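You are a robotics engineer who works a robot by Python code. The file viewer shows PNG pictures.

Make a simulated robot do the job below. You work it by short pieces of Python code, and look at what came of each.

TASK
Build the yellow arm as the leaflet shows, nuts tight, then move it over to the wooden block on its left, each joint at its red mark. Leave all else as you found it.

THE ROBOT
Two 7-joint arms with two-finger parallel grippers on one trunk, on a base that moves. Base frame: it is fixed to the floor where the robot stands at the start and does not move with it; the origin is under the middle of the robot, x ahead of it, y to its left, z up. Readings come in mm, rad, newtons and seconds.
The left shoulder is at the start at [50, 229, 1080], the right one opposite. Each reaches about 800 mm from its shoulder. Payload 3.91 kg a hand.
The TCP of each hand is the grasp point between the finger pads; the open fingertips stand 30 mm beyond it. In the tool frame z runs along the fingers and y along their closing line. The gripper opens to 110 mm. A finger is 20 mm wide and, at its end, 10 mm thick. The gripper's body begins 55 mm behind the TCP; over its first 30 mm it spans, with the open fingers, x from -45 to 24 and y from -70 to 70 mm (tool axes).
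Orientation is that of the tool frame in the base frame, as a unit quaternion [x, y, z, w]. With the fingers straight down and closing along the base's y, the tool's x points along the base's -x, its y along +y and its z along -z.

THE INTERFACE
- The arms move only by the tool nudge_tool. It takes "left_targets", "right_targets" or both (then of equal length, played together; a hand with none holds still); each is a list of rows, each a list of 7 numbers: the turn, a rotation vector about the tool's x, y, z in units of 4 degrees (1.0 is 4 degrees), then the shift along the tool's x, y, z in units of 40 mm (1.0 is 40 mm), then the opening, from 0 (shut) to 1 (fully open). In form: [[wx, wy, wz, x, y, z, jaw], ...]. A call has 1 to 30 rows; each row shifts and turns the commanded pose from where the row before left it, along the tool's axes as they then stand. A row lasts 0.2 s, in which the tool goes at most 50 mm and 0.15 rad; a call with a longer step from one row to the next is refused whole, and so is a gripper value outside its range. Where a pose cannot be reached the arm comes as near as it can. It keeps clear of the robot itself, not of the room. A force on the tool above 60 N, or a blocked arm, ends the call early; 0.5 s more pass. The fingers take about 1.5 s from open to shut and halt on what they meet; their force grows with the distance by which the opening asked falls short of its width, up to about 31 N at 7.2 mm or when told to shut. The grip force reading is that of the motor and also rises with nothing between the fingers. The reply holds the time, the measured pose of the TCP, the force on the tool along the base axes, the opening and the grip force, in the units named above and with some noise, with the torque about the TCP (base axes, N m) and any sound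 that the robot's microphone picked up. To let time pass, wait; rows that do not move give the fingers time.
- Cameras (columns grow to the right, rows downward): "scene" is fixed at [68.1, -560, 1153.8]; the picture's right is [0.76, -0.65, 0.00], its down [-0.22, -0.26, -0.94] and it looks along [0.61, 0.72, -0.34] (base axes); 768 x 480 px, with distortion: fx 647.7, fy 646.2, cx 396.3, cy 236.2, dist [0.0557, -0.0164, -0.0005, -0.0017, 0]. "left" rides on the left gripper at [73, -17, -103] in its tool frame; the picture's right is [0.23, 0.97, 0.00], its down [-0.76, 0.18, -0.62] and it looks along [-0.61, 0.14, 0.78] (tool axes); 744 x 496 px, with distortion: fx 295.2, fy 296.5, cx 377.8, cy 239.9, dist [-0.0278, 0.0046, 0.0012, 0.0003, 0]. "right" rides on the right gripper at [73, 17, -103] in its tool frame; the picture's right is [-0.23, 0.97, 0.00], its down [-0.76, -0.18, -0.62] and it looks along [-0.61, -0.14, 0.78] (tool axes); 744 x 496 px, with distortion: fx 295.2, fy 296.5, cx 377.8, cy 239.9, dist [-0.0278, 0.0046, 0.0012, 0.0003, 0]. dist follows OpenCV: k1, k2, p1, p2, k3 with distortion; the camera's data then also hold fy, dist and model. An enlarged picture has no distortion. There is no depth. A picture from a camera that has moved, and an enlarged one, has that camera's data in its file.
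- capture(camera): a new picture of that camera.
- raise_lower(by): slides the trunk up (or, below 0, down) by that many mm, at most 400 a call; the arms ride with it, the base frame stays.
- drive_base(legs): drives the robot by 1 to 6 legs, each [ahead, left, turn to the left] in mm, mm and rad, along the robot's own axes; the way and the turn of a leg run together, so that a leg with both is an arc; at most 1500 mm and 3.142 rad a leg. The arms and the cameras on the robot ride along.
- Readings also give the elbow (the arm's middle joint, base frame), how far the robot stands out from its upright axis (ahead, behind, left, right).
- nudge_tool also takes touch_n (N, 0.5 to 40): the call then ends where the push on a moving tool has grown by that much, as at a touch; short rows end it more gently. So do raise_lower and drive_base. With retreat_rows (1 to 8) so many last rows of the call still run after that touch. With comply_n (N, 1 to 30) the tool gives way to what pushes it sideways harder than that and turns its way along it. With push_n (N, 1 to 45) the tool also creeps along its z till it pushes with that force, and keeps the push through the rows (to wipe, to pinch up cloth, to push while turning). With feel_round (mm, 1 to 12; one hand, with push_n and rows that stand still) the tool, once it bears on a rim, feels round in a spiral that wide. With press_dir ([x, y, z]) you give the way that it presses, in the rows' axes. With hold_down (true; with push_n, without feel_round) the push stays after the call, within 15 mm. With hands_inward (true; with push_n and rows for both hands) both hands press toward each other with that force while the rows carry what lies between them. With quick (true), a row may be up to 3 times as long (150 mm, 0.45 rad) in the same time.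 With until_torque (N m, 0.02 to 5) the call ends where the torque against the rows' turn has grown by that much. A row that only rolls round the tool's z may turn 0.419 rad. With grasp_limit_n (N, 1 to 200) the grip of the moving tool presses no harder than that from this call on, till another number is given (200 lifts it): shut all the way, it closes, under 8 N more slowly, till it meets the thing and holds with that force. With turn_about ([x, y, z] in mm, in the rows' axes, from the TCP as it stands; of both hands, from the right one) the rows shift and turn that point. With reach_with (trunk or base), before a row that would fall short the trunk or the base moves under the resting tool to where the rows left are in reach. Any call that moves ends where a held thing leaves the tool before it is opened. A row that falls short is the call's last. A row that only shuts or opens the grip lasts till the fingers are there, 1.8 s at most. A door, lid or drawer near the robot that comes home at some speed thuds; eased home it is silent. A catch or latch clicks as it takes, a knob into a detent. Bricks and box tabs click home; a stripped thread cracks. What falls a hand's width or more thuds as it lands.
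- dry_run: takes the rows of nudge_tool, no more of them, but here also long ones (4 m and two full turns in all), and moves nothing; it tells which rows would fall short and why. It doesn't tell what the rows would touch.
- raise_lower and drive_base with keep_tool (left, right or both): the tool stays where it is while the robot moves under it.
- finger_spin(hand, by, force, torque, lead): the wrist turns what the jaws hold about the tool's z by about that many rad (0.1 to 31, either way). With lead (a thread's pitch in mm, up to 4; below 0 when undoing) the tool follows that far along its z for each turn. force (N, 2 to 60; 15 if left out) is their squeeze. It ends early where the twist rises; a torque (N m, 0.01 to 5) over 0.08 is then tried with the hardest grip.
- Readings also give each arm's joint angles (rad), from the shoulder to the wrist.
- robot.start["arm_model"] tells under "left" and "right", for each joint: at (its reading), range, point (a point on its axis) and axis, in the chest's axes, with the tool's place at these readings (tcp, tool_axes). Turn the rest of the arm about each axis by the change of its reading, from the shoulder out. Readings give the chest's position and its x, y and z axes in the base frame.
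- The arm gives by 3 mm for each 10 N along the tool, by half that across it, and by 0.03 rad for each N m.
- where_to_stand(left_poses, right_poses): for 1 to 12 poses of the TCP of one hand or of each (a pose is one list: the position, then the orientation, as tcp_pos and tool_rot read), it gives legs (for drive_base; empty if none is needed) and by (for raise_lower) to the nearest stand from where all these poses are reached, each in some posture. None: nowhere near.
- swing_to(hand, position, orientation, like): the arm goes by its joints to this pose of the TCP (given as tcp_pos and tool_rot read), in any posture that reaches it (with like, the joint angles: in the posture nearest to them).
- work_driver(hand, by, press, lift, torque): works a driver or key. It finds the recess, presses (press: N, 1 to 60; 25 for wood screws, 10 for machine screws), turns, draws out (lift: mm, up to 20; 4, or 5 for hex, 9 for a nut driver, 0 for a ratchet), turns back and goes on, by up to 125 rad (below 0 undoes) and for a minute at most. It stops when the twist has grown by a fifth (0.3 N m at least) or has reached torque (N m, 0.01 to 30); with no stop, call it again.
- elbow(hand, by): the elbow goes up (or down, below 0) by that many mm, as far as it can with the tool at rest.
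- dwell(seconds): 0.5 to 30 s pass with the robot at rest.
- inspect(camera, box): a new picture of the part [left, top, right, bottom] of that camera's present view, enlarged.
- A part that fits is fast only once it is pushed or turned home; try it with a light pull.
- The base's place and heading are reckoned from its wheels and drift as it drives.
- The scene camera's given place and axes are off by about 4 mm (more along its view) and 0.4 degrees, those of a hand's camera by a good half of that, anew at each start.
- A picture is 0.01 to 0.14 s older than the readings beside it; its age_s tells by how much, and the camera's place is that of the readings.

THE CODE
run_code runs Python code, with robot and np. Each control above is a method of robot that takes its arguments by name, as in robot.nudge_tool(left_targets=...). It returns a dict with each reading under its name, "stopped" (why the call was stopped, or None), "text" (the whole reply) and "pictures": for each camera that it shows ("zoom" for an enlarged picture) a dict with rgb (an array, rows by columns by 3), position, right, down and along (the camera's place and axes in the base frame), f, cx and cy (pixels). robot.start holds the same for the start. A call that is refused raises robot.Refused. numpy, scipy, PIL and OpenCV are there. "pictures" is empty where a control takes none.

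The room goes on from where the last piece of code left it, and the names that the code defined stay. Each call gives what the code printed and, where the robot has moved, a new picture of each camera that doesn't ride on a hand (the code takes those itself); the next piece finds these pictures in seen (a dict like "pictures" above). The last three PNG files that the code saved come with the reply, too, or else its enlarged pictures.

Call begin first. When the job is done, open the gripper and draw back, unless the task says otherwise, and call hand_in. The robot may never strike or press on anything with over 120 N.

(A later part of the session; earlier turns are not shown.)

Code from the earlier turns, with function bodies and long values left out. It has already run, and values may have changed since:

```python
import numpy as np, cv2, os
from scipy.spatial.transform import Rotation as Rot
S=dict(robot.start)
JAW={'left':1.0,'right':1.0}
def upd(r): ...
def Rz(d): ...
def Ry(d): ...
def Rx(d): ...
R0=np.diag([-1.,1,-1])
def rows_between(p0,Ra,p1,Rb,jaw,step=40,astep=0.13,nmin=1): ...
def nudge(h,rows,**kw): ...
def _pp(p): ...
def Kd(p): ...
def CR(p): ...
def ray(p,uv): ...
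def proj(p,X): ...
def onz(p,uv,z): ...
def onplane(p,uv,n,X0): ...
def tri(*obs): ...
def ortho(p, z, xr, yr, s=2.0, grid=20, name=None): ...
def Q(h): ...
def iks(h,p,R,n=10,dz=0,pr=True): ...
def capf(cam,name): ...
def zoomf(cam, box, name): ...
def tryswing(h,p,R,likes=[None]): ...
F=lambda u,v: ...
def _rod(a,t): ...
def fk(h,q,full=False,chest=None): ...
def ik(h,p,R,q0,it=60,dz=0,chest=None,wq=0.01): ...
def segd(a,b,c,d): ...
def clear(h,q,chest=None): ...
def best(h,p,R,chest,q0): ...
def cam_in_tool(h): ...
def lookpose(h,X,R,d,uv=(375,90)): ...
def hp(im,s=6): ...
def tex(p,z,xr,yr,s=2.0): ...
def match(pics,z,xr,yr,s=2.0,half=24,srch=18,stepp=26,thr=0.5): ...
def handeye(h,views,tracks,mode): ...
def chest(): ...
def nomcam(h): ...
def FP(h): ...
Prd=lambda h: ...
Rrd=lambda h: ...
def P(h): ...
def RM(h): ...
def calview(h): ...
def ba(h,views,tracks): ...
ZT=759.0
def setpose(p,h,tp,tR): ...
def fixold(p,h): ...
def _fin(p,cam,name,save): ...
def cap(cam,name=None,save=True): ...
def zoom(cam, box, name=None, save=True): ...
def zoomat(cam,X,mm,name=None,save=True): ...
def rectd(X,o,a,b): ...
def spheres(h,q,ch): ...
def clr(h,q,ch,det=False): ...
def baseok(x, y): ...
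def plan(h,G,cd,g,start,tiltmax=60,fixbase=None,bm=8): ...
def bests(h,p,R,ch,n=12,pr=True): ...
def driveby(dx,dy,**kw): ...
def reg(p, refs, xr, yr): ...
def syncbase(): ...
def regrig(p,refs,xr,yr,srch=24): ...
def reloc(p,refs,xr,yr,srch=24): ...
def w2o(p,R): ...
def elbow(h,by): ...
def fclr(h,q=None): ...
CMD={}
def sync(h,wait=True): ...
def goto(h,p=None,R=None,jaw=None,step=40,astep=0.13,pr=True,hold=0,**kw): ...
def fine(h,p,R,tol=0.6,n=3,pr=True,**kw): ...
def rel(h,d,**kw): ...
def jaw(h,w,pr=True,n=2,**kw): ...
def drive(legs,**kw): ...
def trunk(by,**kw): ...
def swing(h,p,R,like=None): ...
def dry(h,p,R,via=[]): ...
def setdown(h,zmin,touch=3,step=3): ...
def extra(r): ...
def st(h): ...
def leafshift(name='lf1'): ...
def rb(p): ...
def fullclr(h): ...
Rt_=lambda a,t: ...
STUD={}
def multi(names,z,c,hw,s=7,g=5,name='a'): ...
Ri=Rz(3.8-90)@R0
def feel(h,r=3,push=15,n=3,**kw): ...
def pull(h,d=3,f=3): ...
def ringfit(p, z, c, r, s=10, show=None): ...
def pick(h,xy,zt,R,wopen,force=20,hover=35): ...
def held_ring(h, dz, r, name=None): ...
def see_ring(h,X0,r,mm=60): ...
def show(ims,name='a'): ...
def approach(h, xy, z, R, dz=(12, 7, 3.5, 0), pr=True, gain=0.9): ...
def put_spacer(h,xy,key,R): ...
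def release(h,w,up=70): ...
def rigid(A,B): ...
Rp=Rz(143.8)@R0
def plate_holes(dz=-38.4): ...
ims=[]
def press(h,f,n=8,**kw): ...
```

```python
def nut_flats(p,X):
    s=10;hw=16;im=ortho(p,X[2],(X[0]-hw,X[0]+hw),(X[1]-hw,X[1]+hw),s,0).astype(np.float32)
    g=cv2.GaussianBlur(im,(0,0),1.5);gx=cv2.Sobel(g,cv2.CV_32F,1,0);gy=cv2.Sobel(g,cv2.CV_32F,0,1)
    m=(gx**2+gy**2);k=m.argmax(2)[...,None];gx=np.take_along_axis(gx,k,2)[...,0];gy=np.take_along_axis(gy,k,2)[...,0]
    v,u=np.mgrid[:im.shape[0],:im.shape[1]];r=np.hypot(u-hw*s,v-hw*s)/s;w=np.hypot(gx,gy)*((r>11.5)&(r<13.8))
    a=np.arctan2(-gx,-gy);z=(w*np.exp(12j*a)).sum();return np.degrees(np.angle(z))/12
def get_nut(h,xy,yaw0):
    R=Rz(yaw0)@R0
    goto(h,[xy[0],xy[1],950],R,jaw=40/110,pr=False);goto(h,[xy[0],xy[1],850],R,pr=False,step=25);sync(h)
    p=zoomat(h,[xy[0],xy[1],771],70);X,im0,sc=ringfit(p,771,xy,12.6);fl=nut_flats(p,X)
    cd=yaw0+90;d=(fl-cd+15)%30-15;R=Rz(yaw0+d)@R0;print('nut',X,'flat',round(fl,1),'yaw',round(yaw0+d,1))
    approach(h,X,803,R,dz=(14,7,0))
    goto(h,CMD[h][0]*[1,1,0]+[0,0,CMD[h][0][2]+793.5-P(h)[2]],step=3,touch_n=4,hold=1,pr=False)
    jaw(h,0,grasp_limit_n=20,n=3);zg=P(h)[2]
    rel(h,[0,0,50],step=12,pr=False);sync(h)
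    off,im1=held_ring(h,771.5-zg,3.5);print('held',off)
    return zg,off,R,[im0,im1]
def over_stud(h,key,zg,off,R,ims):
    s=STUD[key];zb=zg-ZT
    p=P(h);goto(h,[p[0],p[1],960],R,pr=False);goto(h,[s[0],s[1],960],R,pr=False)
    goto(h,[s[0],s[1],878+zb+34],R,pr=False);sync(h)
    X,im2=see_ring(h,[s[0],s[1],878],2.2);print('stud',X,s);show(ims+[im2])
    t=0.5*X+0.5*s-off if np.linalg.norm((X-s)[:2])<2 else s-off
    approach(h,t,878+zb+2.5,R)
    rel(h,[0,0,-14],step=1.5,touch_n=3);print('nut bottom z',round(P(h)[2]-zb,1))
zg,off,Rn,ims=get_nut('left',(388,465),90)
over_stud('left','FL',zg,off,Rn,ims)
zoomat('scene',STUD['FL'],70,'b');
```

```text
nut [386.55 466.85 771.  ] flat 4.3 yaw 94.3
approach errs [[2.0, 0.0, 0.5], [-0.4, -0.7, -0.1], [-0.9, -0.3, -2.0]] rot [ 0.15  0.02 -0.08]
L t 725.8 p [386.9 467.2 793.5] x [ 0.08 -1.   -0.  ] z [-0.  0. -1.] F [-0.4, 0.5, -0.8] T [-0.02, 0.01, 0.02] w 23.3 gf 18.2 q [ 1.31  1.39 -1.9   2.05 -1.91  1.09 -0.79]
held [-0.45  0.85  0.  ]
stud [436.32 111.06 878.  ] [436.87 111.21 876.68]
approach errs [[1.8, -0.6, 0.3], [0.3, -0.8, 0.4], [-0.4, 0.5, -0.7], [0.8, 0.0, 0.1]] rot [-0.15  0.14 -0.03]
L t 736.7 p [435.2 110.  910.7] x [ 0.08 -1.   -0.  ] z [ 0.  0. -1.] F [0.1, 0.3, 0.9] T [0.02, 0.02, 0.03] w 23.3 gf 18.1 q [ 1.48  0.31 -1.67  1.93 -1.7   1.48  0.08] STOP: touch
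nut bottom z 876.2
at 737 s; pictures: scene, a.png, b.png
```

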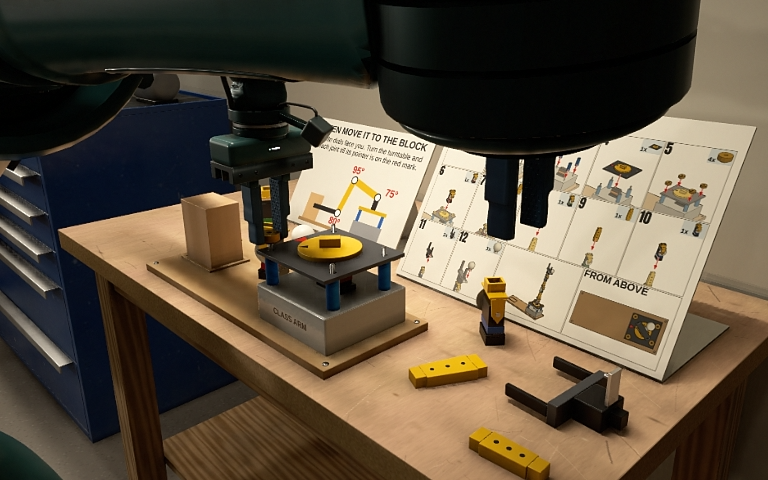

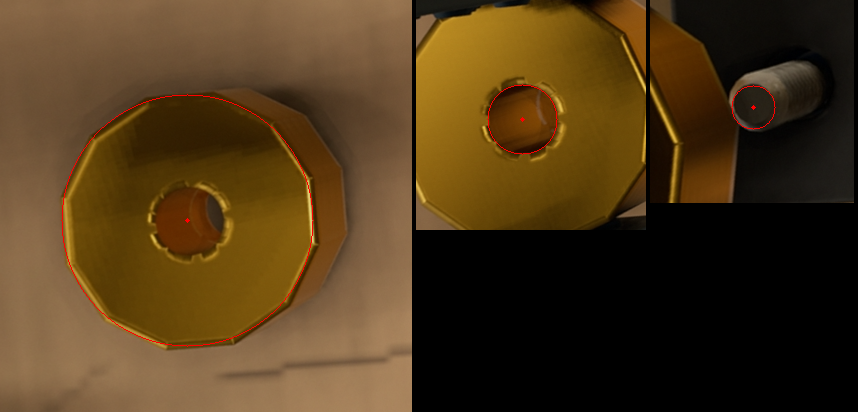

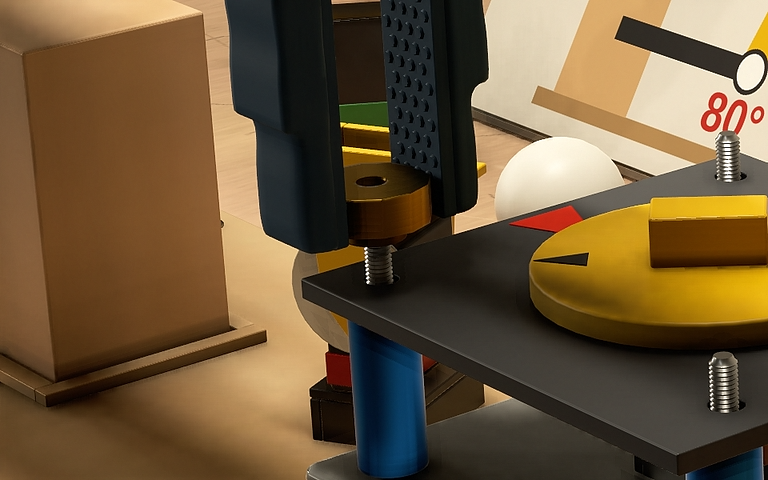

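```python
feel('left',2.5,5);print('nut bottom z',round(P('left')[2]-(zg-ZT),1))
zoomat('scene',STUD['FL'],70,'b');zoomat('left',STUD['FL']+[0,0,8],60,'a');
```

```text
L t 742.9 p [436.9 111.9 903.9] x [ 0.07 -1.   -0.  ] z [-0.  0. -1.] F [-0.3, -0.5, 0.5] T [0.02, 0.05, -0.01] w 23.3 gf 18.2 q [ 1.47  0.32 -1.68  1.92 -1.71  1.47  0.06] STOP: stopped in row 3 (left hand): it sank and bears again, or is held from two sides; the commanded pose is now the measured one the left tool went since the first touch: [1.6, 1.9, -7.1]
   mean [-0.63, -0.15, 3.93]
nut bottom z 869.4
at 743 s; pictures: scene, b.png, a.png
```

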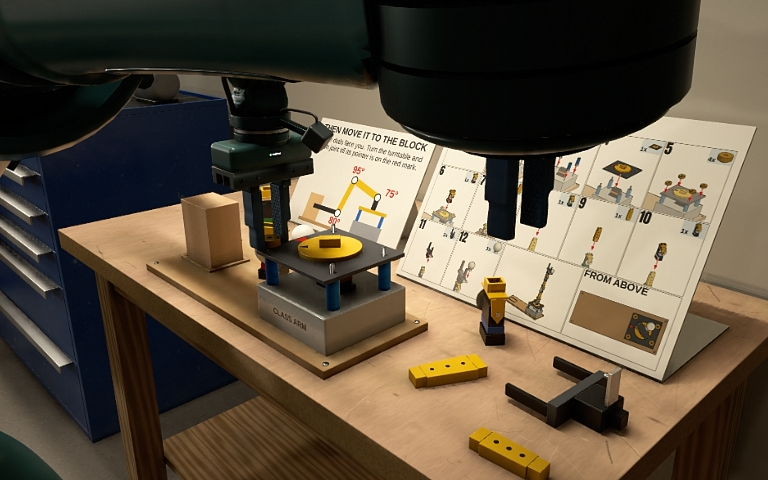

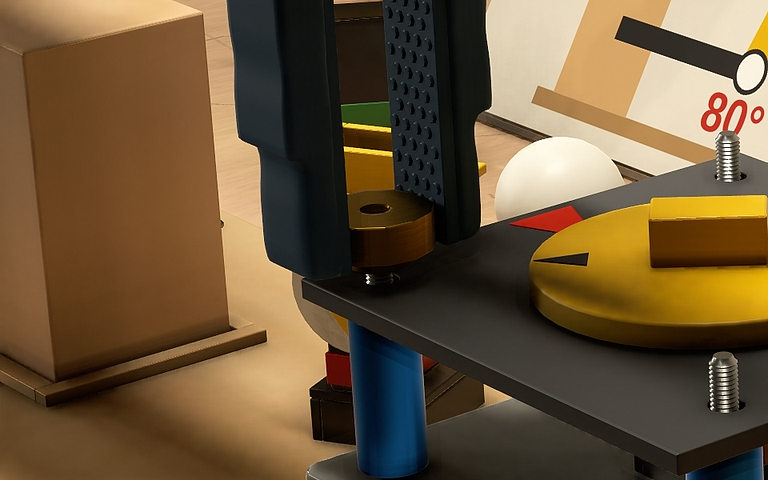

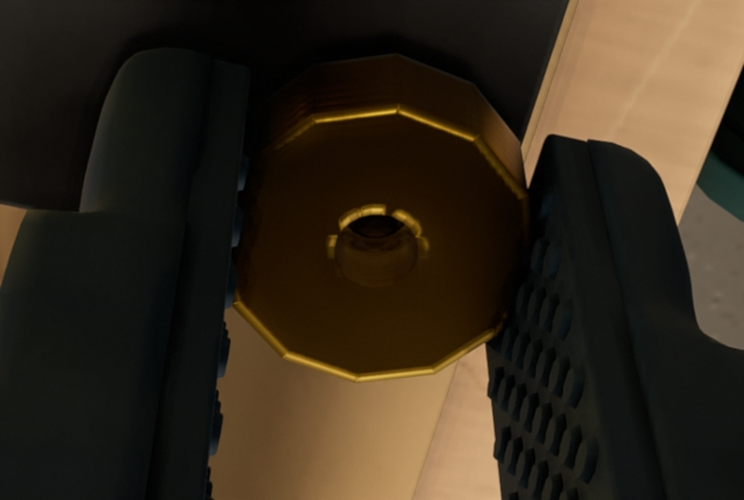

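```python
def spin(h,by,**kw):
    r=upd(robot.finger_spin(hand=h,by=by,**kw));CMD.pop(h,None);JAW[h]=S[h+'_grip_width']/110;st(h);return r
r=spin('left',6.3,lead=1.25,force=15)
zoomat('scene',STUD['FL'],70,'b');
```

```text
L t 768.6 p [436.9 110.8 903.2] x [ 0.05 -1.    0.  ] z [-0. -0. -1.] F [-0.2, -0.4, -0.1] T [-0.02, -0.01, -0.01] w 37.1 gf 0.0 q [ 1.4   0.32 -1.61  1.92 -1.76  1.54  0.03] fingers rolled: 6.301 strokes: 4
at 769 s; pictures: scene, b.png
```

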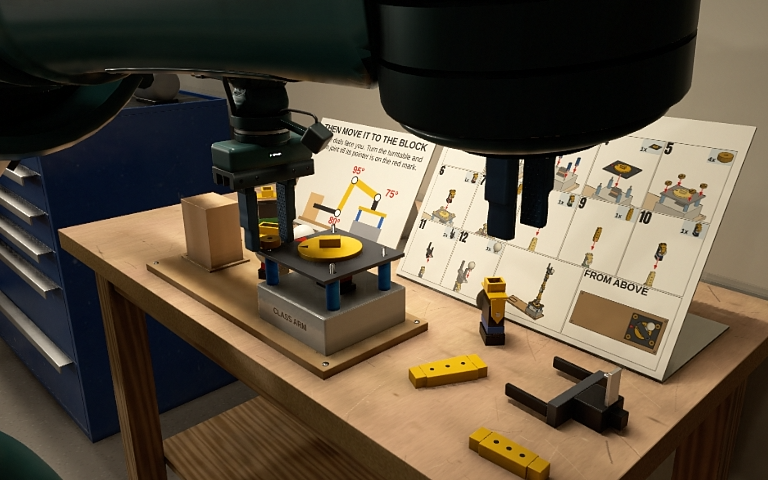

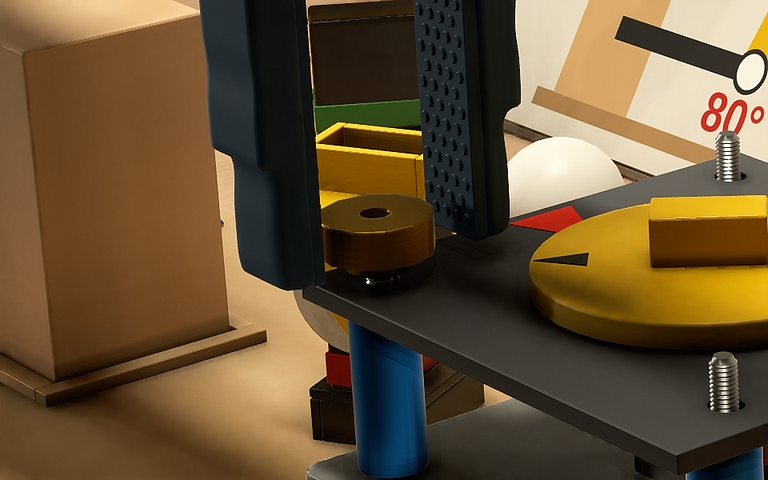

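```python
r=spin('left',25,lead=1.0,force=15)
zoomat('scene',STUD['FL'],70,'b');
```

```text
L t 851.2 p [436.9 111.2 901.4] x [ 0.43 -0.9  -0.01] z [-0.01  0.01 -1.  ] F [0.2, 0.1, -0.5] T [0.0, 0.01, -0.01] w 37.3 gf 0.0 q [ 1.3   0.31 -1.52  1.9  -1.81  1.63  0.4 ] STOP: it turns too hard, or the strokes slip, at about 0.25 N m fingers rolled: 20.054 strokes: 10
at 851 s; pictures: scene, b.png
```

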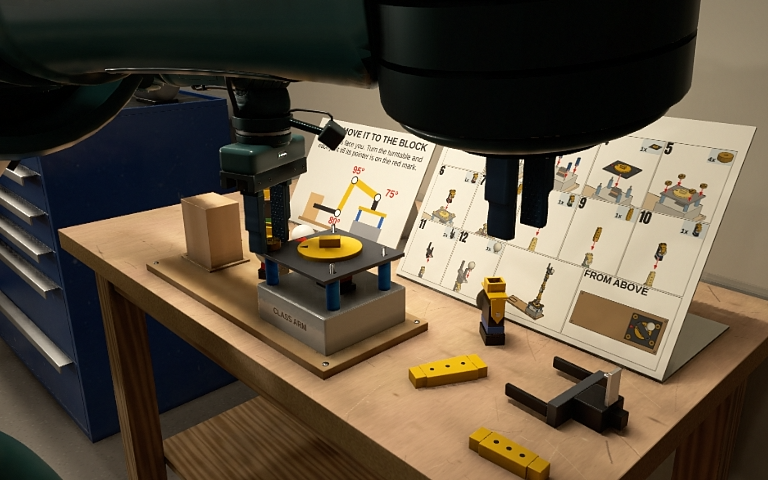

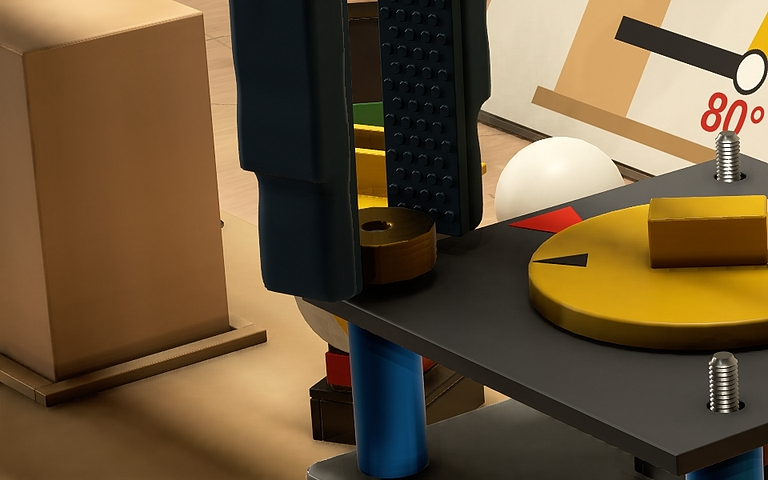

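```python
def tighten(h,tmax=0.45,stepdeg=2,nmax=14):
    jaw(h,0,grasp_limit_n=200,n=3,pr=False);sync(h);y0=RM(h);L=[];t0=S[h+'_wrist_torque'][2]
    for i in range(nmax):
        nudge(h,[[0,0,stepdeg/4,0,0,0,0.0],[0,0,0,0,0,0,0.0]])
        a=np.degrees(Rot.from_matrix(y0.T@RM(h)).as_rotvec()[2]);T=S[h+'_wrist_torque'][2];L.append((round(a,1),T,S[h+'_grip_width']))
        if extra(S): print(extra(S))
        if abs(T)>=tmax or S['stopped']: break
    CMD.pop(h,None);print('t0',t0,[(float(a),b,c) for a,b,c in L])
zoomat('left',STUD['FL'],60,'a')
tighten('left')
```

```text
t0 -0.01 [(1.6, 0.18, 23.2), (3.7, 0.19, 23.2), (5.4, 0.2, 23.2), (7.8, 0.16, 23.2), (9.8, 0.25, 23.2), (11.6, 0.2, 23.2), (13.7, 0.26, 23.2), (15.6, 0.17, 23.2), (18.0, 0.08, 23.2), (19.5, 0.17, 23.2), (21.5, 0.22, 23.2), (23.8, 0.25, 23.2), (25.6, 0.22, 23.2), (27.7, 0.24, 23.2)]
at 860 s; pictures: scene, a.png
```

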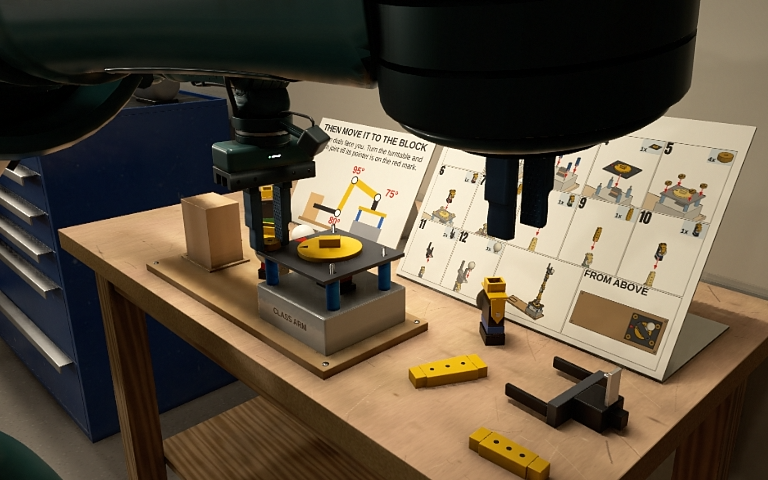

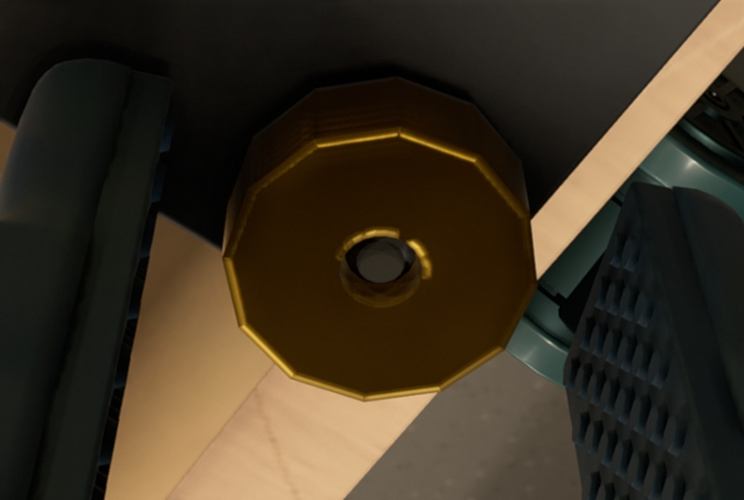

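```python
box=[300,140,450,240]
zoom('left',box,'a')
tighten('left',nmax=7)
zoom('left',box,'b');
```

```text
t0 0.07 [(1.5, 0.2, 23.2), (3.5, 0.2, 23.2), (5.3, 0.32, 23.2), (7.4, 0.28, 23.2), (9.6, 0.29, 23.3), (11.4, 0.24, 23.3), (13.5, 0.32, 23.3)]
at 865 s; pictures: scene, a.png, b.png
```

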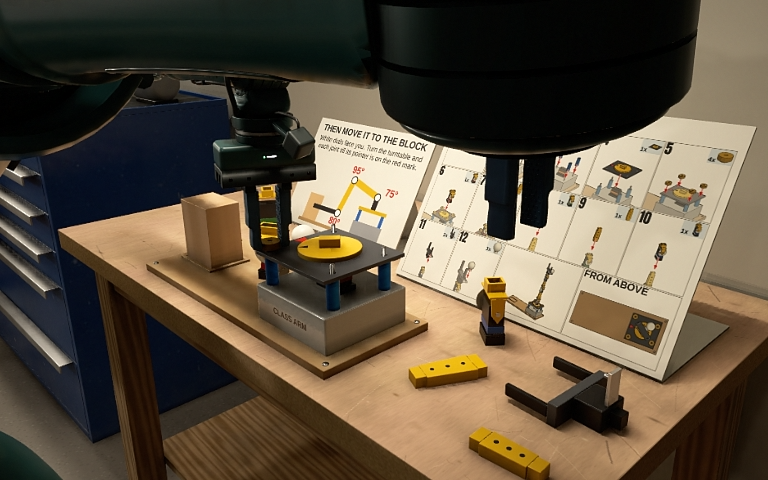

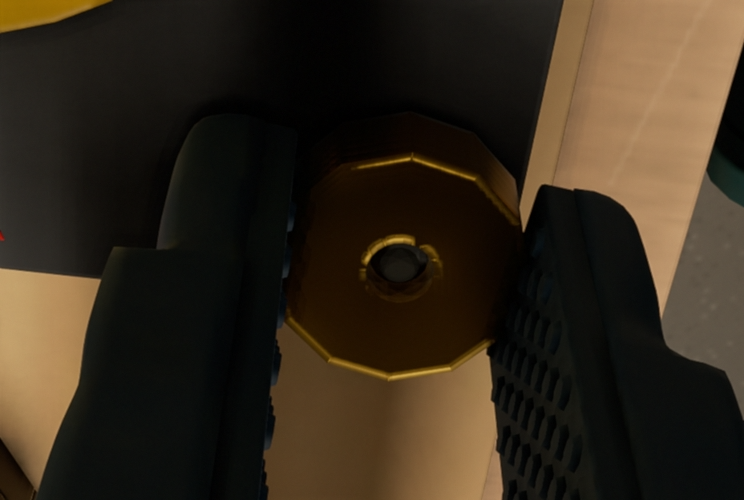

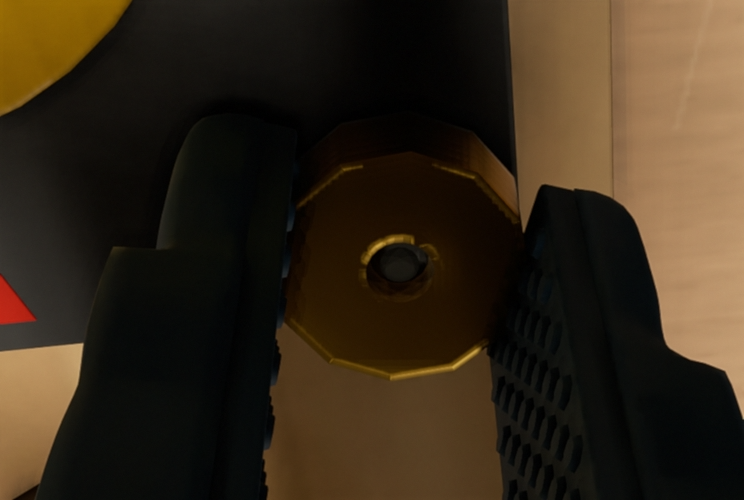

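```python
tighten('left',tmax=0.5,stepdeg=4,nmax=16)
zoom('left',box,'b');st('left')
```

```text
t0 0.08 [(3.6, 0.32, 23.3), (7.2, 0.25, 23.3), (11.3, 0.3, 23.3), (15.4, 0.32, 23.3), (19.4, 0.34, 23.3), (23.6, 0.32, 23.3), (27.1, 0.33, 23.3), (31.2, 0.37, 23.4), (35.3, 0.38, 23.4), (39.3, 0.32, 23.4), (43.4, 0.36, 23.8), (47.3, 0.41, 23.8), (51.2, 0.4, 23.8), (55.5, 0.37, 24.1), (59.7, 0.26, 24.4), (63.7, 0.23, 24.7)]
L t 875.7 p [436.3 110.8 901.8] x [-0.98 -0.17  0.01] z [-0.01  0.   -1.  ] F [2.8, -2.1, 0.1] T [-0.16, -0.07, 0.23] w 24.7 gf 30.7 q [ 1.41  0.31 -1.62  1.91 -1.74  1.53 -1.42]
at 876 s; pictures: scene, b.png
```

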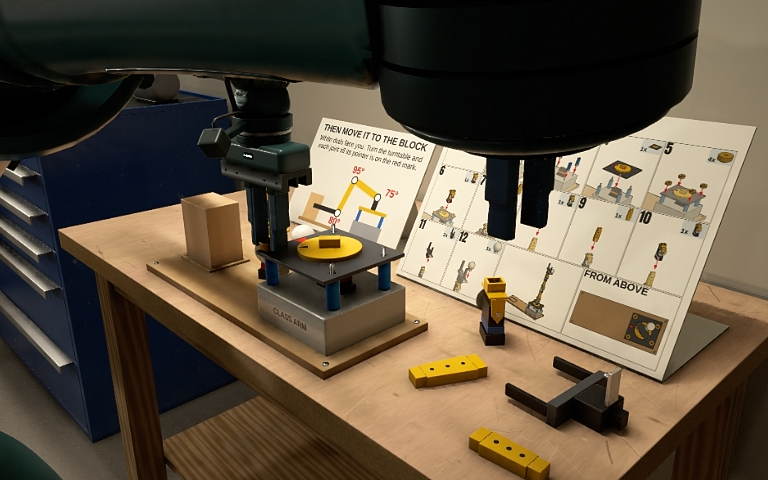

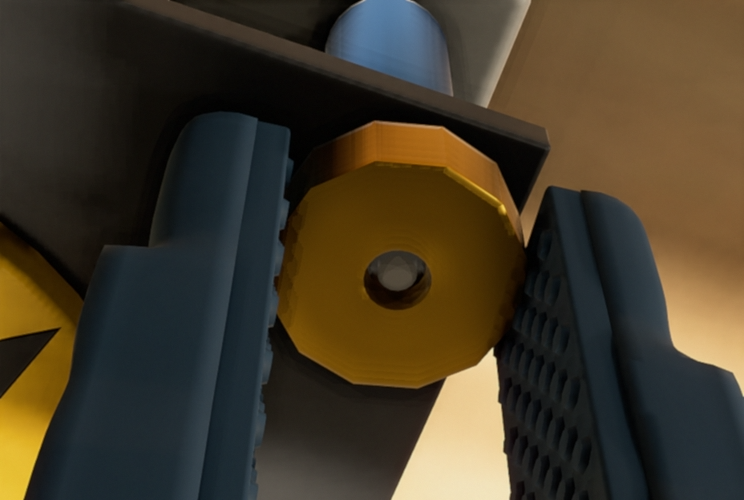

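```python
release('left',36,60)
zg,off,Rn,ims=get_nut('left',(611,264),90)
over_stud('left','BL',zg,off,Rn,ims)
if P('left')[2]-(zg-ZT)>873: feel('left',2.5,5);print('nut bottom z',round(P('left')[2]-(zg-ZT),1))
zoomat('scene',STUD['BL'],70,'b');
```

```text
nut [610.05 267.55 771.  ] flat -8.6 yaw 81.4
approach errs [[-0.2, -0.8, 0.6], [0.4, 1.6, 0.1], [-0.2, -0.8, 0.0]] rot [-0.11 -0.13 -0.22]
L t 887.0 p [610.8 267.4 794.5] x [-0.15 -0.99  0.  ] z [ 0. -0. -1.] F [0.0, 0.7, -0.7] T [-0.03, -0.01, 0.0] w 25.3 gf 17.9 q [ 1.24  0.45 -1.59  1.22 -1.8   1.31 -0.98]
held [-0.25  0.25  0.  ]
stud [537.26 118.8  878.  ] [536.91 118.05 878.18]
approach errs [[1.9, 0.4, 0.8], [0.3, -0.3, 0.5], [-0.5, -0.2, -0.3], [0.4, 0.3, 0.3]] rot [-0.33 -0.31 -0.14]
L t 896.6 p [537.5 118.2 910.3] x [-0.15 -0.99 -0.  ] z [-0.    0.01 -1.  ] F [-0.2, 0.6, 0.0] T [0.0, 0.01, 0.0] w 25.3 gf 18.4 q [ 1.42  0.26 -1.56  1.53 -1.72  1.55 -0.5 ] STOP: touch
nut bottom z 874.8
L t 902.6 p [536.6 118.6 904.4] x [-0.15 -0.99  0.  ] z [ 0.01 -0.   -1.  ] F [1.1, 0.0, 0.1] T [0.04, 0.0, 0.04] w 25.3 gf 18.3 q [ 1.41  0.27 -1.56  1.54 -1.73  1.53 -0.5 ] STOP: stopped in row 3 (left hand): it sank and bears again, or is held from two sides; the commanded pose is now the measured one the left tool went since the first touch: [-0.4, 0.2, -0.4]
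   mean [-1.06, 1.07, 3.64]
nut bottom z 868.9
at 903 s; pictures: scene, a.png, b.png
```

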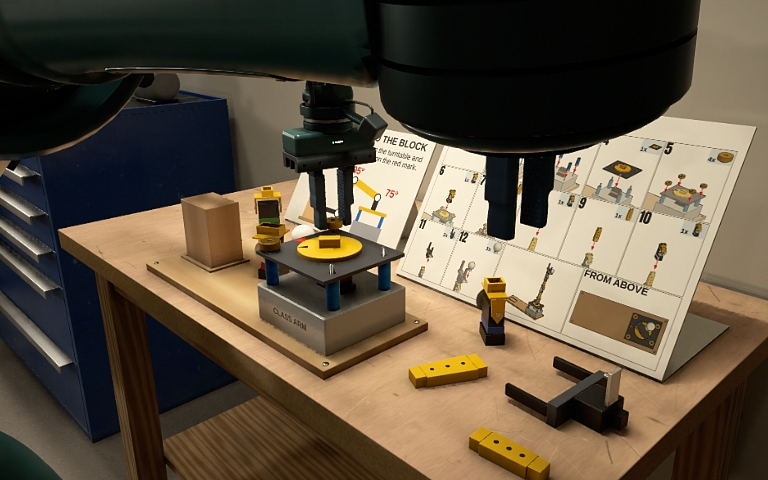

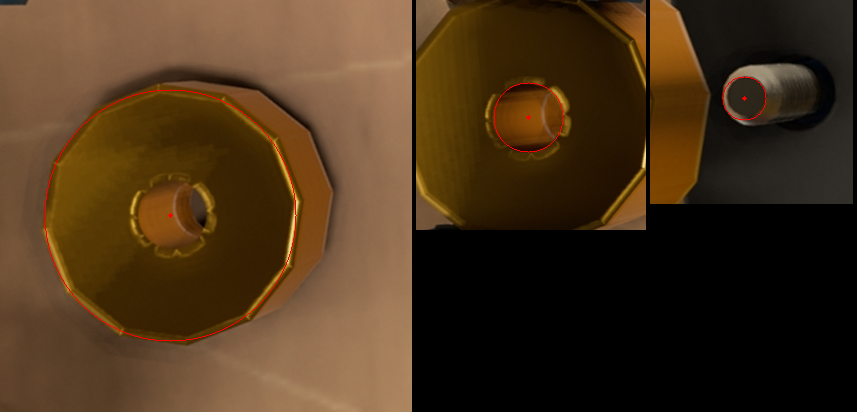

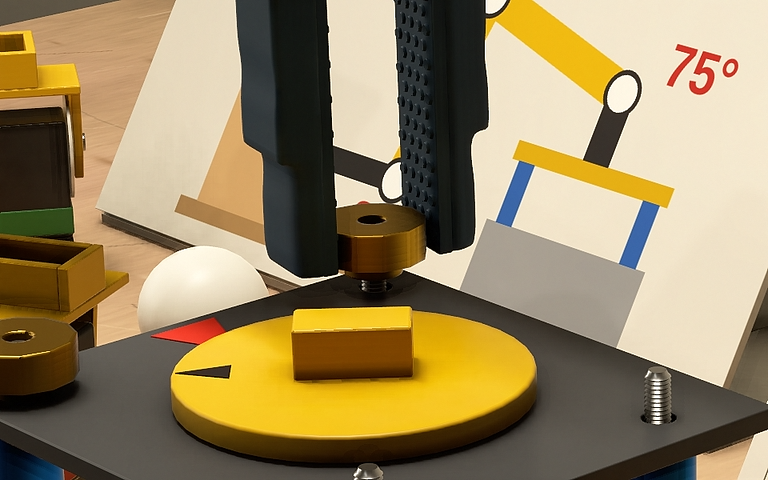

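```python
def tighten(h,tmax=0.5,stepdeg=4,nmax=34):
    jaw(h,0,grasp_limit_n=200,n=3,pr=False);sync(h);y0=RM(h);L=[];wmin=99
    for i in range(nmax):
        nudge(h,[[0,0,stepdeg/4,0,0,0,0.0],[0,0,0,0,0,0,0.0]])
        a=np.degrees(Rot.from_matrix(y0.T@RM(h)).as_rotvec()[2]);T=S[h+'_wrist_torque'][2];w=S[h+'_grip_width'];L.append('%.0f:%.2f/%.1f'%(a,T,w));wmin=min(w,wmin)
        if extra(S): print(extra(S));break
        if abs(T)>=tmax or S['stopped'] or w>wmin+0.85: break
    CMD.pop(h,None);print(' '.join(L))
r=spin('left',31,lead=1.0,force=15)
zoomat('scene',STUD['BL'],70,'b');
```

```text
L t 968.6 p [536.8 117.8 900.9] x [-0.77  0.63 -0.01] z [ 0.01 -0.01 -1.  ] F [0.0, -0.2, 0.0] T [0.01, 0.02, 0.04] w 39.3 gf 0.1 q [ 1.46  0.27 -1.64  1.55 -1.68  1.45 -2.59] fingers rolled: 20.944 strokes: 8
at 969 s; pictures: scene, b.png
```

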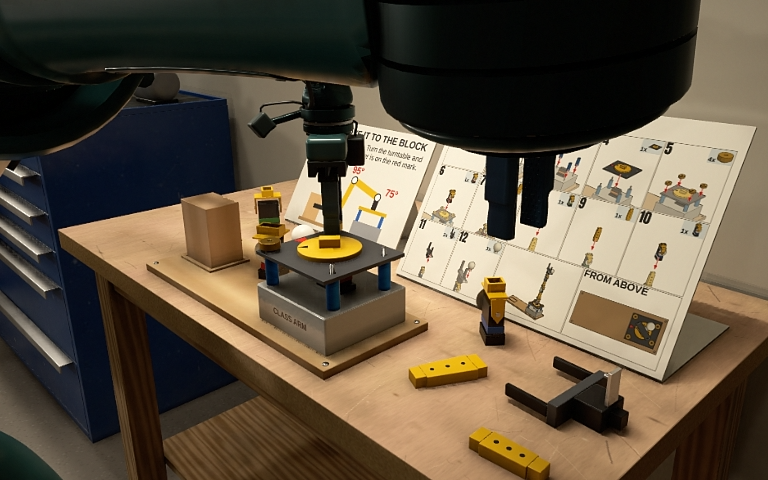

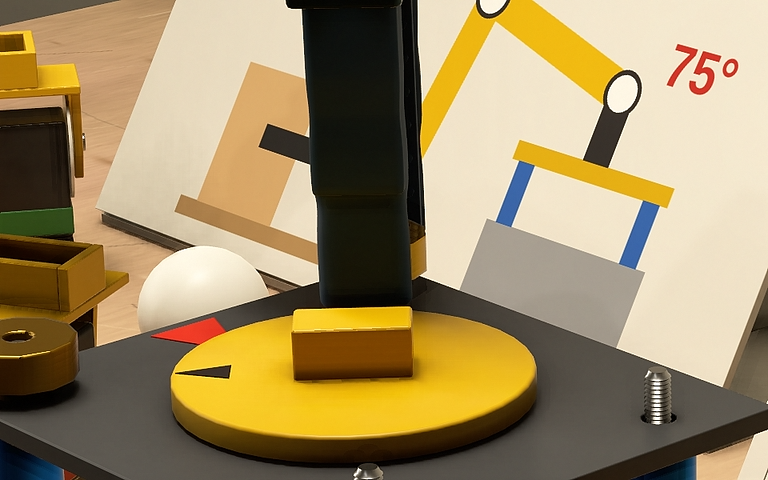

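```python
r=spin('left',15,lead=1.0,force=15)
zoomat('scene',STUD['BL'],70,'b')
if r['stopped']:
    yaw=np.degrees(np.arctan2(-RM('left')[1,0],-RM('left')[0,0]));print('yaw',yaw,Q('left')[6])
```

```text
L t 1008.5 p [536.  118.3 900.1] x [-0.86 -0.51 -0.01] z [ 0.01 -0.   -1.  ] F [0.4, 0.0, -1.4] T [0.0, 0.02, -0.01] w 39.2 gf 0.0 q [ 1.43  0.26 -1.61  1.55 -1.71  1.49 -1.38] STOP: it turns too hard, or the strokes slip, at about 0.25 N m fingers rolled: 5.76 strokes: 5
yaw 30.462728265132295 -1.375
at 1008 s; pictures: scene, b.png
```

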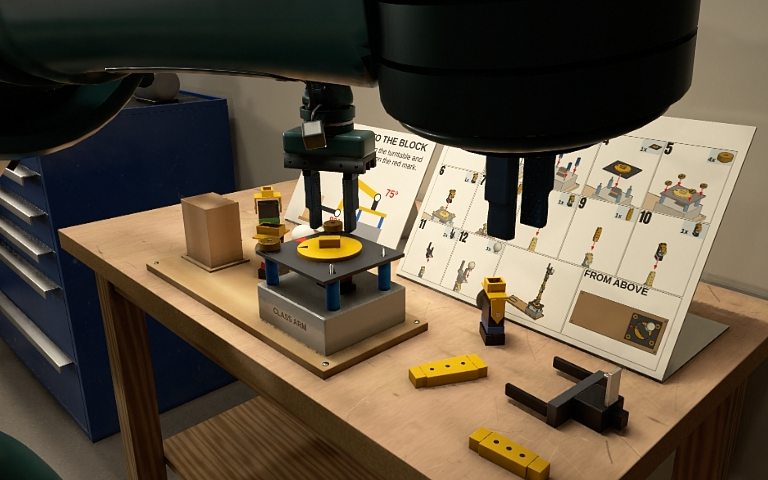

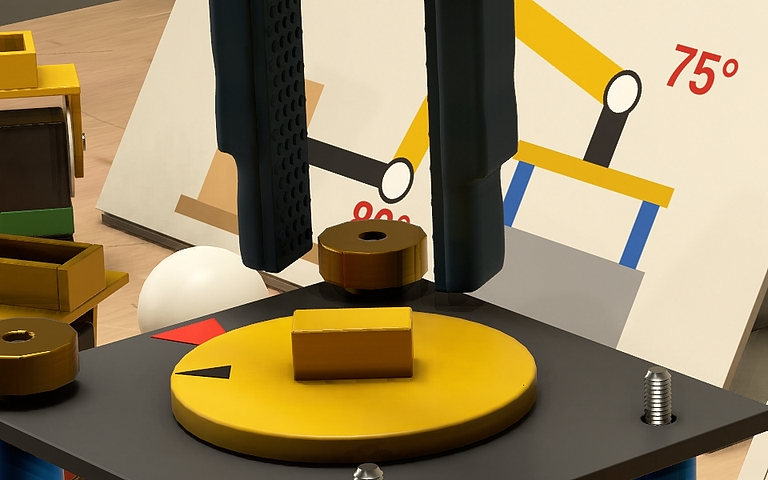

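```python
def regrip_tight(h,key,yaw0=150,ztcp=None):
    s=STUD[key];sync(h);z=P(h)[2] if ztcp is None else ztcp
    rel(h,[0,0,14],step=7,pr=False)
    R=Rz(yaw0)@R0;goto(h,[s[0],s[1],z+14],R,pr=False,jaw=33/110);sync(h)
    p=zoomat(h,[s[0],s[1],878.5],55);X,im,sc=ringfit(p,878.5,s,12.6);fl=nut_flats(p,X)
    d=(fl-(yaw0+90)+15)%30-15;R=Rz(yaw0+d)@R0;print('nut',X,'flat',round(fl,1));show([im])
    approach(h,0.5*X+0.5*s,z+7,R,dz=(4,0))
    goto(h,CMD[h][0]+[0,0,z-P(h)[2]],step=2,touch_n=4,hold=1)
    tighten(h)
regrip_tight('left','BL',150,900.5)
```

```text
nut [536.16 117.9  878.5 ] flat 7.8
approach errs [[-0.5, 0.1, 0.4], [-0.8, 0.3, -0.7]] rot [-0.43 -0.08  0.15]
L t 1016.5 p [536.6 117.1 900.4] x [ 0.93 -0.38 -0.  ] z [-0.    0.01 -1.  ] F [0.3, 0.2, 0.5] T [0.02, 0.0, 0.04] w 33.3 gf 0.1 q [ 1.36  0.25 -1.51  1.53 -1.78  1.57  0.83]
3:0.22/24.0 7:0.27/24.0 11:0.21/24.0 15:0.20/24.0 19:0.27/24.0 23:0.28/24.0 27:0.26/24.0 31:0.28/24.0 35:0.27/24.0 39:0.28/24.0 43:0.25/24.0 47:0.35/24.0 51:0.32/24.0 55:0.32/24.0 59:0.31/24.4 63:0.29/24.5 68:0.23/24.4 72:0.23/24.9
at 1027 s; pictures: scene, a.png
```

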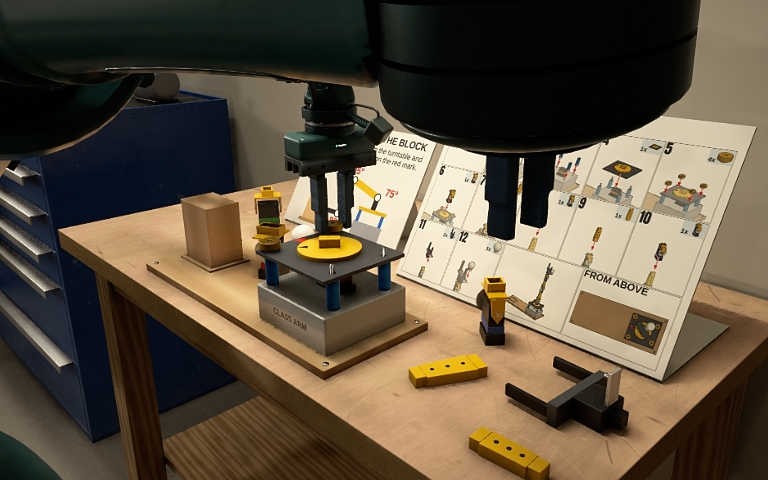

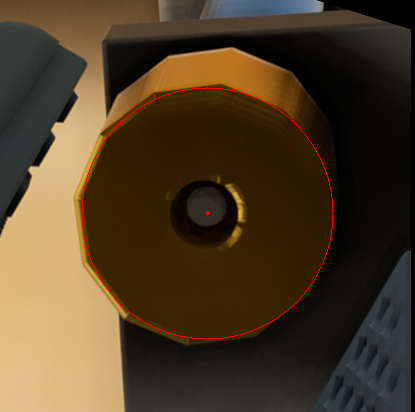

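```python
jaw('left',33,pr=False)
regrip_tight('left','BL',150,899)
```

```text
nut [536.06 117.5  878.5 ] flat 8.6
approach errs [[-0.7, 0.2, -0.6], [0.3, 0.1, -0.2]] rot [-0.11 -0.04 -0.19]
L t 1034.7 p [536.9 117.5 898.5] x [ 0.93 -0.36 -0.  ] z [-0.  0. -1.] F [0.0, 0.0, -0.6] T [0.0, 0.0, -0.02] w 32.9 gf 0.1 q [ 1.36  0.26 -1.52  1.53 -1.77  1.56  0.84]
4:-0.07/23.6 8:0.25/23.4 11:0.35/23.3 15:0.33/23.3 19:0.38/23.3 23:0.37/23.3 27:0.40/23.3 31:0.42/23.3 35:0.42/23.4 39:0.44/23.4 43:0.38/24.0 47:0.35/24.0 51:0.33/24.4
at 1043 s; pictures: scene, a.png
```

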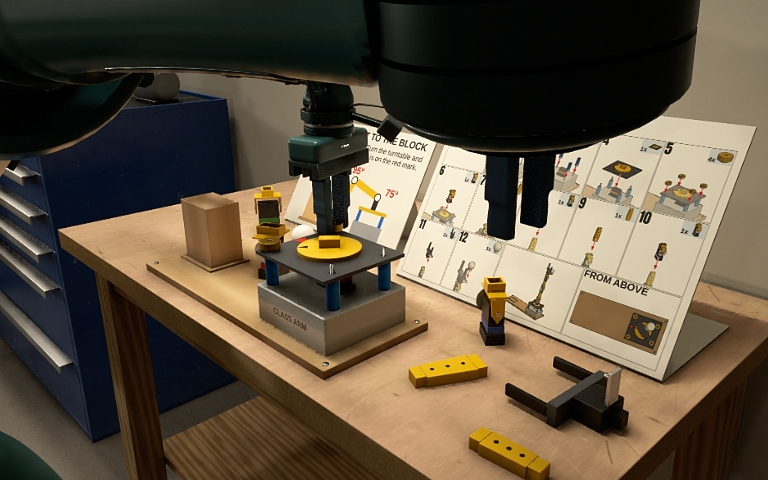

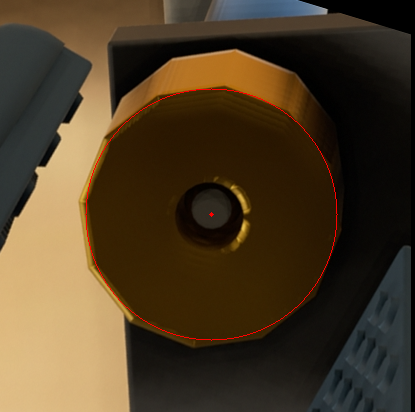

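```python
release('left',33,60)
goto('right',[430,-340,1020],Ri)
zg,off,Rn,ims=get_nut('left',(606,192),90)
R2=Rz(238)@R0
off=Rot.from_matrix(R2@Rn.T).apply(off)
p=P('left');goto('left',[p[0],p[1],960],Rn,pr=False);goto('left',[500,60,960],Rz(165)@R0,pr=False);goto('left',[455,3,960],R2)
over_stud('left','FR',zg,off,R2,ims)
if P('left')[2]-(zg-ZT)>872: feel('left',2.5,5);print('nut bottom z',round(P('left')[2]-(zg-ZT),1))
zoomat('scene',STUD['FR'],70,'b');
```

```text
R t 1046.6 p [ 431.8 -339.1 1017.9] x [-0.07  1.   -0.  ] z [ 0. -0. -1.] F [0.3, -0.3, -0.8] T [-0.02, 0.01, 0.02] w 32.0 gf 0.0 q [ 1.58  1.65 -1.41  2.05 -1.5   1.72 -1.18]
nut [606.05 196.15 771.  ] flat -14.4 yaw 75.6
approach errs [[0.2, 0.4, -0.4], [-0.1, 0.7, -0.7], [-1.3, 0.4, -1.0]] rot [ 0.03  0.01 -0.12]
L t 1054.7 p [606.  197.2 792.6] x [-0.24 -0.97  0.  ] z [-0.  0. -1.] F [-0.1, -0.1, -1.3] T [-0.05, 0.02, -0.02] w 25.0 gf 17.5 q [ 1.25  0.29 -1.63  1.16 -1.79  1.32 -0.96]
held [-0.65 -1.55  0.  ]
L t 1063.2 p [453.9   2.1 958.5] x [0.53 0.85 0.  ] z [ 0.01 -0.   -1.  ] F [0.1, 0.1, 0.4] T [-0.02, 0.0, 0.03] w 25.0 gf 17.9 q [ 1.43 -0.04 -1.47  1.58 -1.72  1.68  2.56]
stud [455.48   7.08 878.  ] [454.73   2.53 878.2 ]
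approach errs [[-0.1, -0.3, -0.2], [-0.1, -0.3, -0.5], [-0.4, -0.4, 0.6], [0.5, -0.0, 0.0]] rot [0.03 0.41 0.2 ]
L t 1069.8 p [453.    0.4 903.9] x [0.53 0.85 0.  ] z [ 0.01 -0.   -1.  ] F [-0.3, -0.2, 0.5] T [-0.02, 0.04, 0.01] w 25.0 gf 18.0 q [ 1.35 -0.04 -1.55  1.55 -1.8   1.59  2.55] STOP: touch
nut bottom z 870.3
at 1070 s; pictures: scene, a.png, b.png
```

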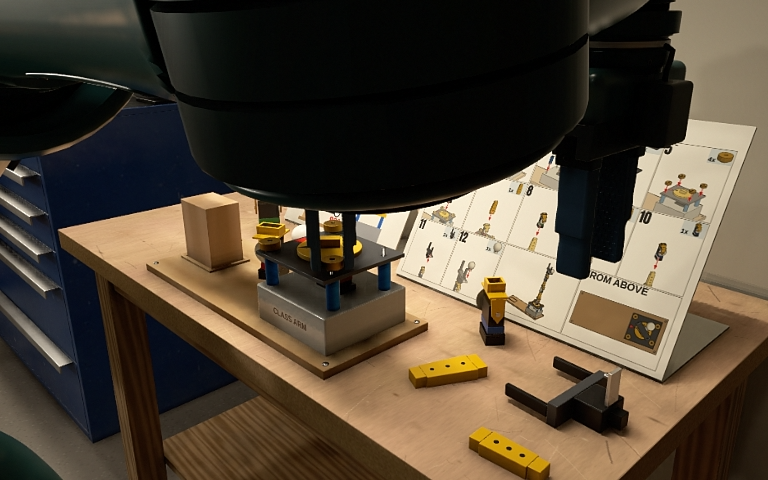

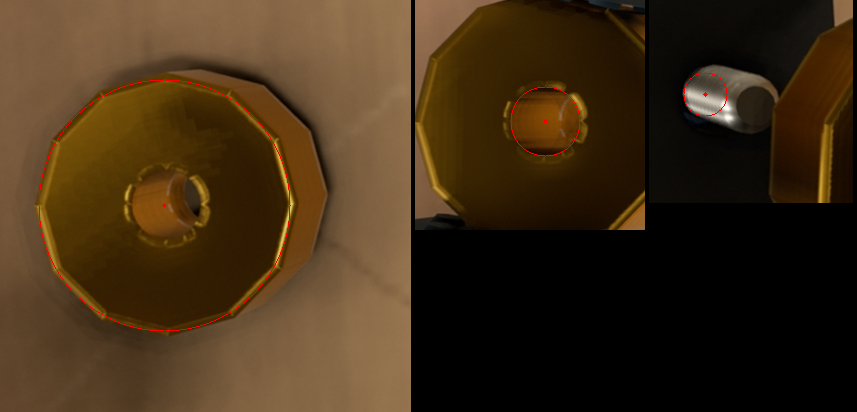

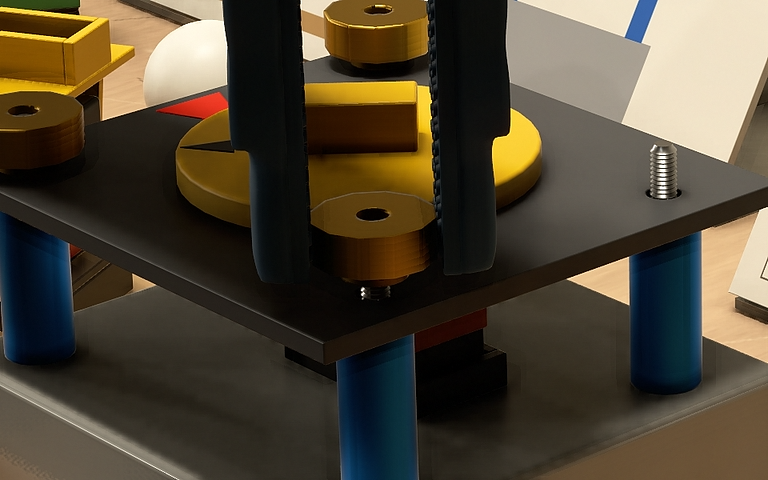

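```python
def roll(h,deg,w,**kw):
    n=int(np.ceil(abs(deg)/22));r=nudge(h,[[0,0,deg/n/4,0,0,0,float(w)]]*n,**kw);return r
def halfturns(h,key,yaw0,z0,nmax=10):
    s=STUD[key];R=Rz(yaw0)@R0;z=z0
    for i in range(nmax):
        jaw(h,32,pr=False);sync(h)
        if Rot.from_matrix(RM(h).T@R).magnitude()>0.3:
            rel(h,[0,0,14],step=7,pr=False);a=np.degrees(Rot.from_matrix(RM(h).T@R).as_rotvec()[2]);a=a-360 if a>20 else a
            roll(h,a,32/110);CMD.pop(h);sync(h)
            approach(h,s,z+5,R,dz=(5,0),pr=False)
            goto(h,CMD[h][0]+[0,0,z-P(h)[2]],step=2.5,touch_n=5,pr=False)
        else: fine(h,[s[0],s[1],z],R,pr=False,n=2)
        jaw(h,0,grasp_limit_n=15,n=3,pr=False)
        nudge(h,[[0,0,0,0,0,0.5/40,0.0]])
        r=roll(h,180,0.0,until_torque=0.16);CMD.pop(h,None)
        print(i,P(h).round(1),'w',S[h+'_grip_width'],'F',S[h+'_contact_force'],'T',S[h+'_wrist_torque'][2],(r['stopped'] or '')[:70],extra(r))
        if r['stopped']: return True
        z-=0.5
    return False
halfturns('left','FR',238,903.5,nmax=3)
zoomat('scene',STUD['FR'],70,'b');
```

```text
0 [454.7   1.5 902.5] w 25.4 F [-3.0, 4.5, 1.1] T 0.02  []
1 [453.6   1.6 902.3] w 25.3 F [-3.1, -1.2, -0.2] T 0.0  []
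2 [454.2   1.9 901.2] w 23.5 F [2.1, 2.0, -0.4] T 0.01  []
at 1098 s; pictures: scene, b.png
```

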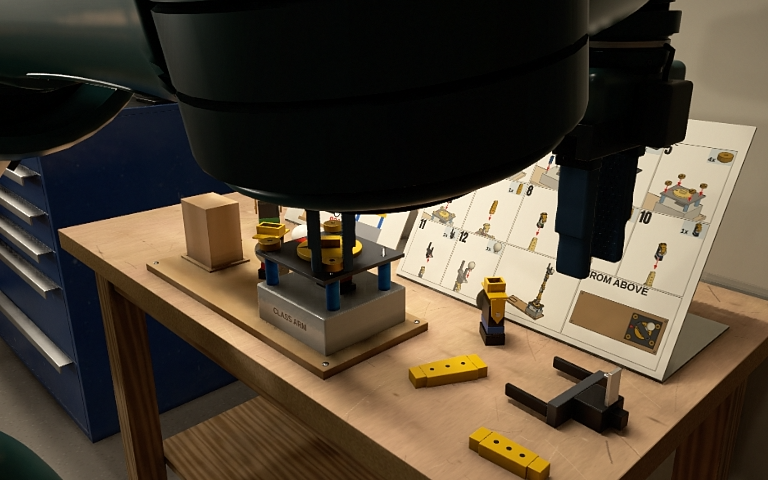

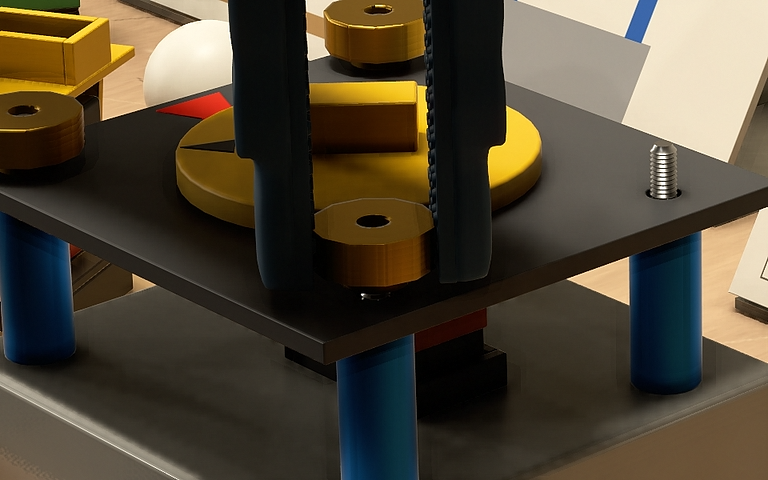

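```python
done=halfturns('left','FR',238,902,nmax=7)
st('left');zoomat('scene',STUD['FR'],70,'b');
```

```text
0 [453.6   2.  901.6] w 23.6 F [0.7, -3.2, 0.0] T 0.01  []
1 [453.8   1.2 901.2] w 23.5 F [-3.3, -0.9, 2.2] T 0.03  []
2 [454.1   1.1 901.2] w 23.8 F [-3.3, -1.0, 0.4] T 0.01  []
3 [453.5   1.  899.8] w 23.7 F [-2.4, -5.1, -0.5] T 0.02  []
4 [454.    2.  899.4] w 23.4 F [-1.4, -2.4, -0.2] T 0.14  []
5 [456.1   2.7 900.7] w 23.6 F [-0.2, -0.4, 0.9] T -0.09 stopped in row 3 (left hand): the torque grew by the amount asked; the []
L t 1162.3 p [456.1   2.7 900.7] x [ 0.93  0.36 -0.01] z [-0.01 -0.01 -1.  ] F [-0.2, -0.4, 0.9] T [-0.03, -0.02, -0.09] w 23.6 gf 14.8 q [ 1.54 -0.05 -1.74  1.55 -1.59  1.4   1.91] STOP: stopped in row 3 (left hand): the torque grew by the amount asked; the commanded pose is now the measured one
at 1162 s; pictures: scene, b.png
```

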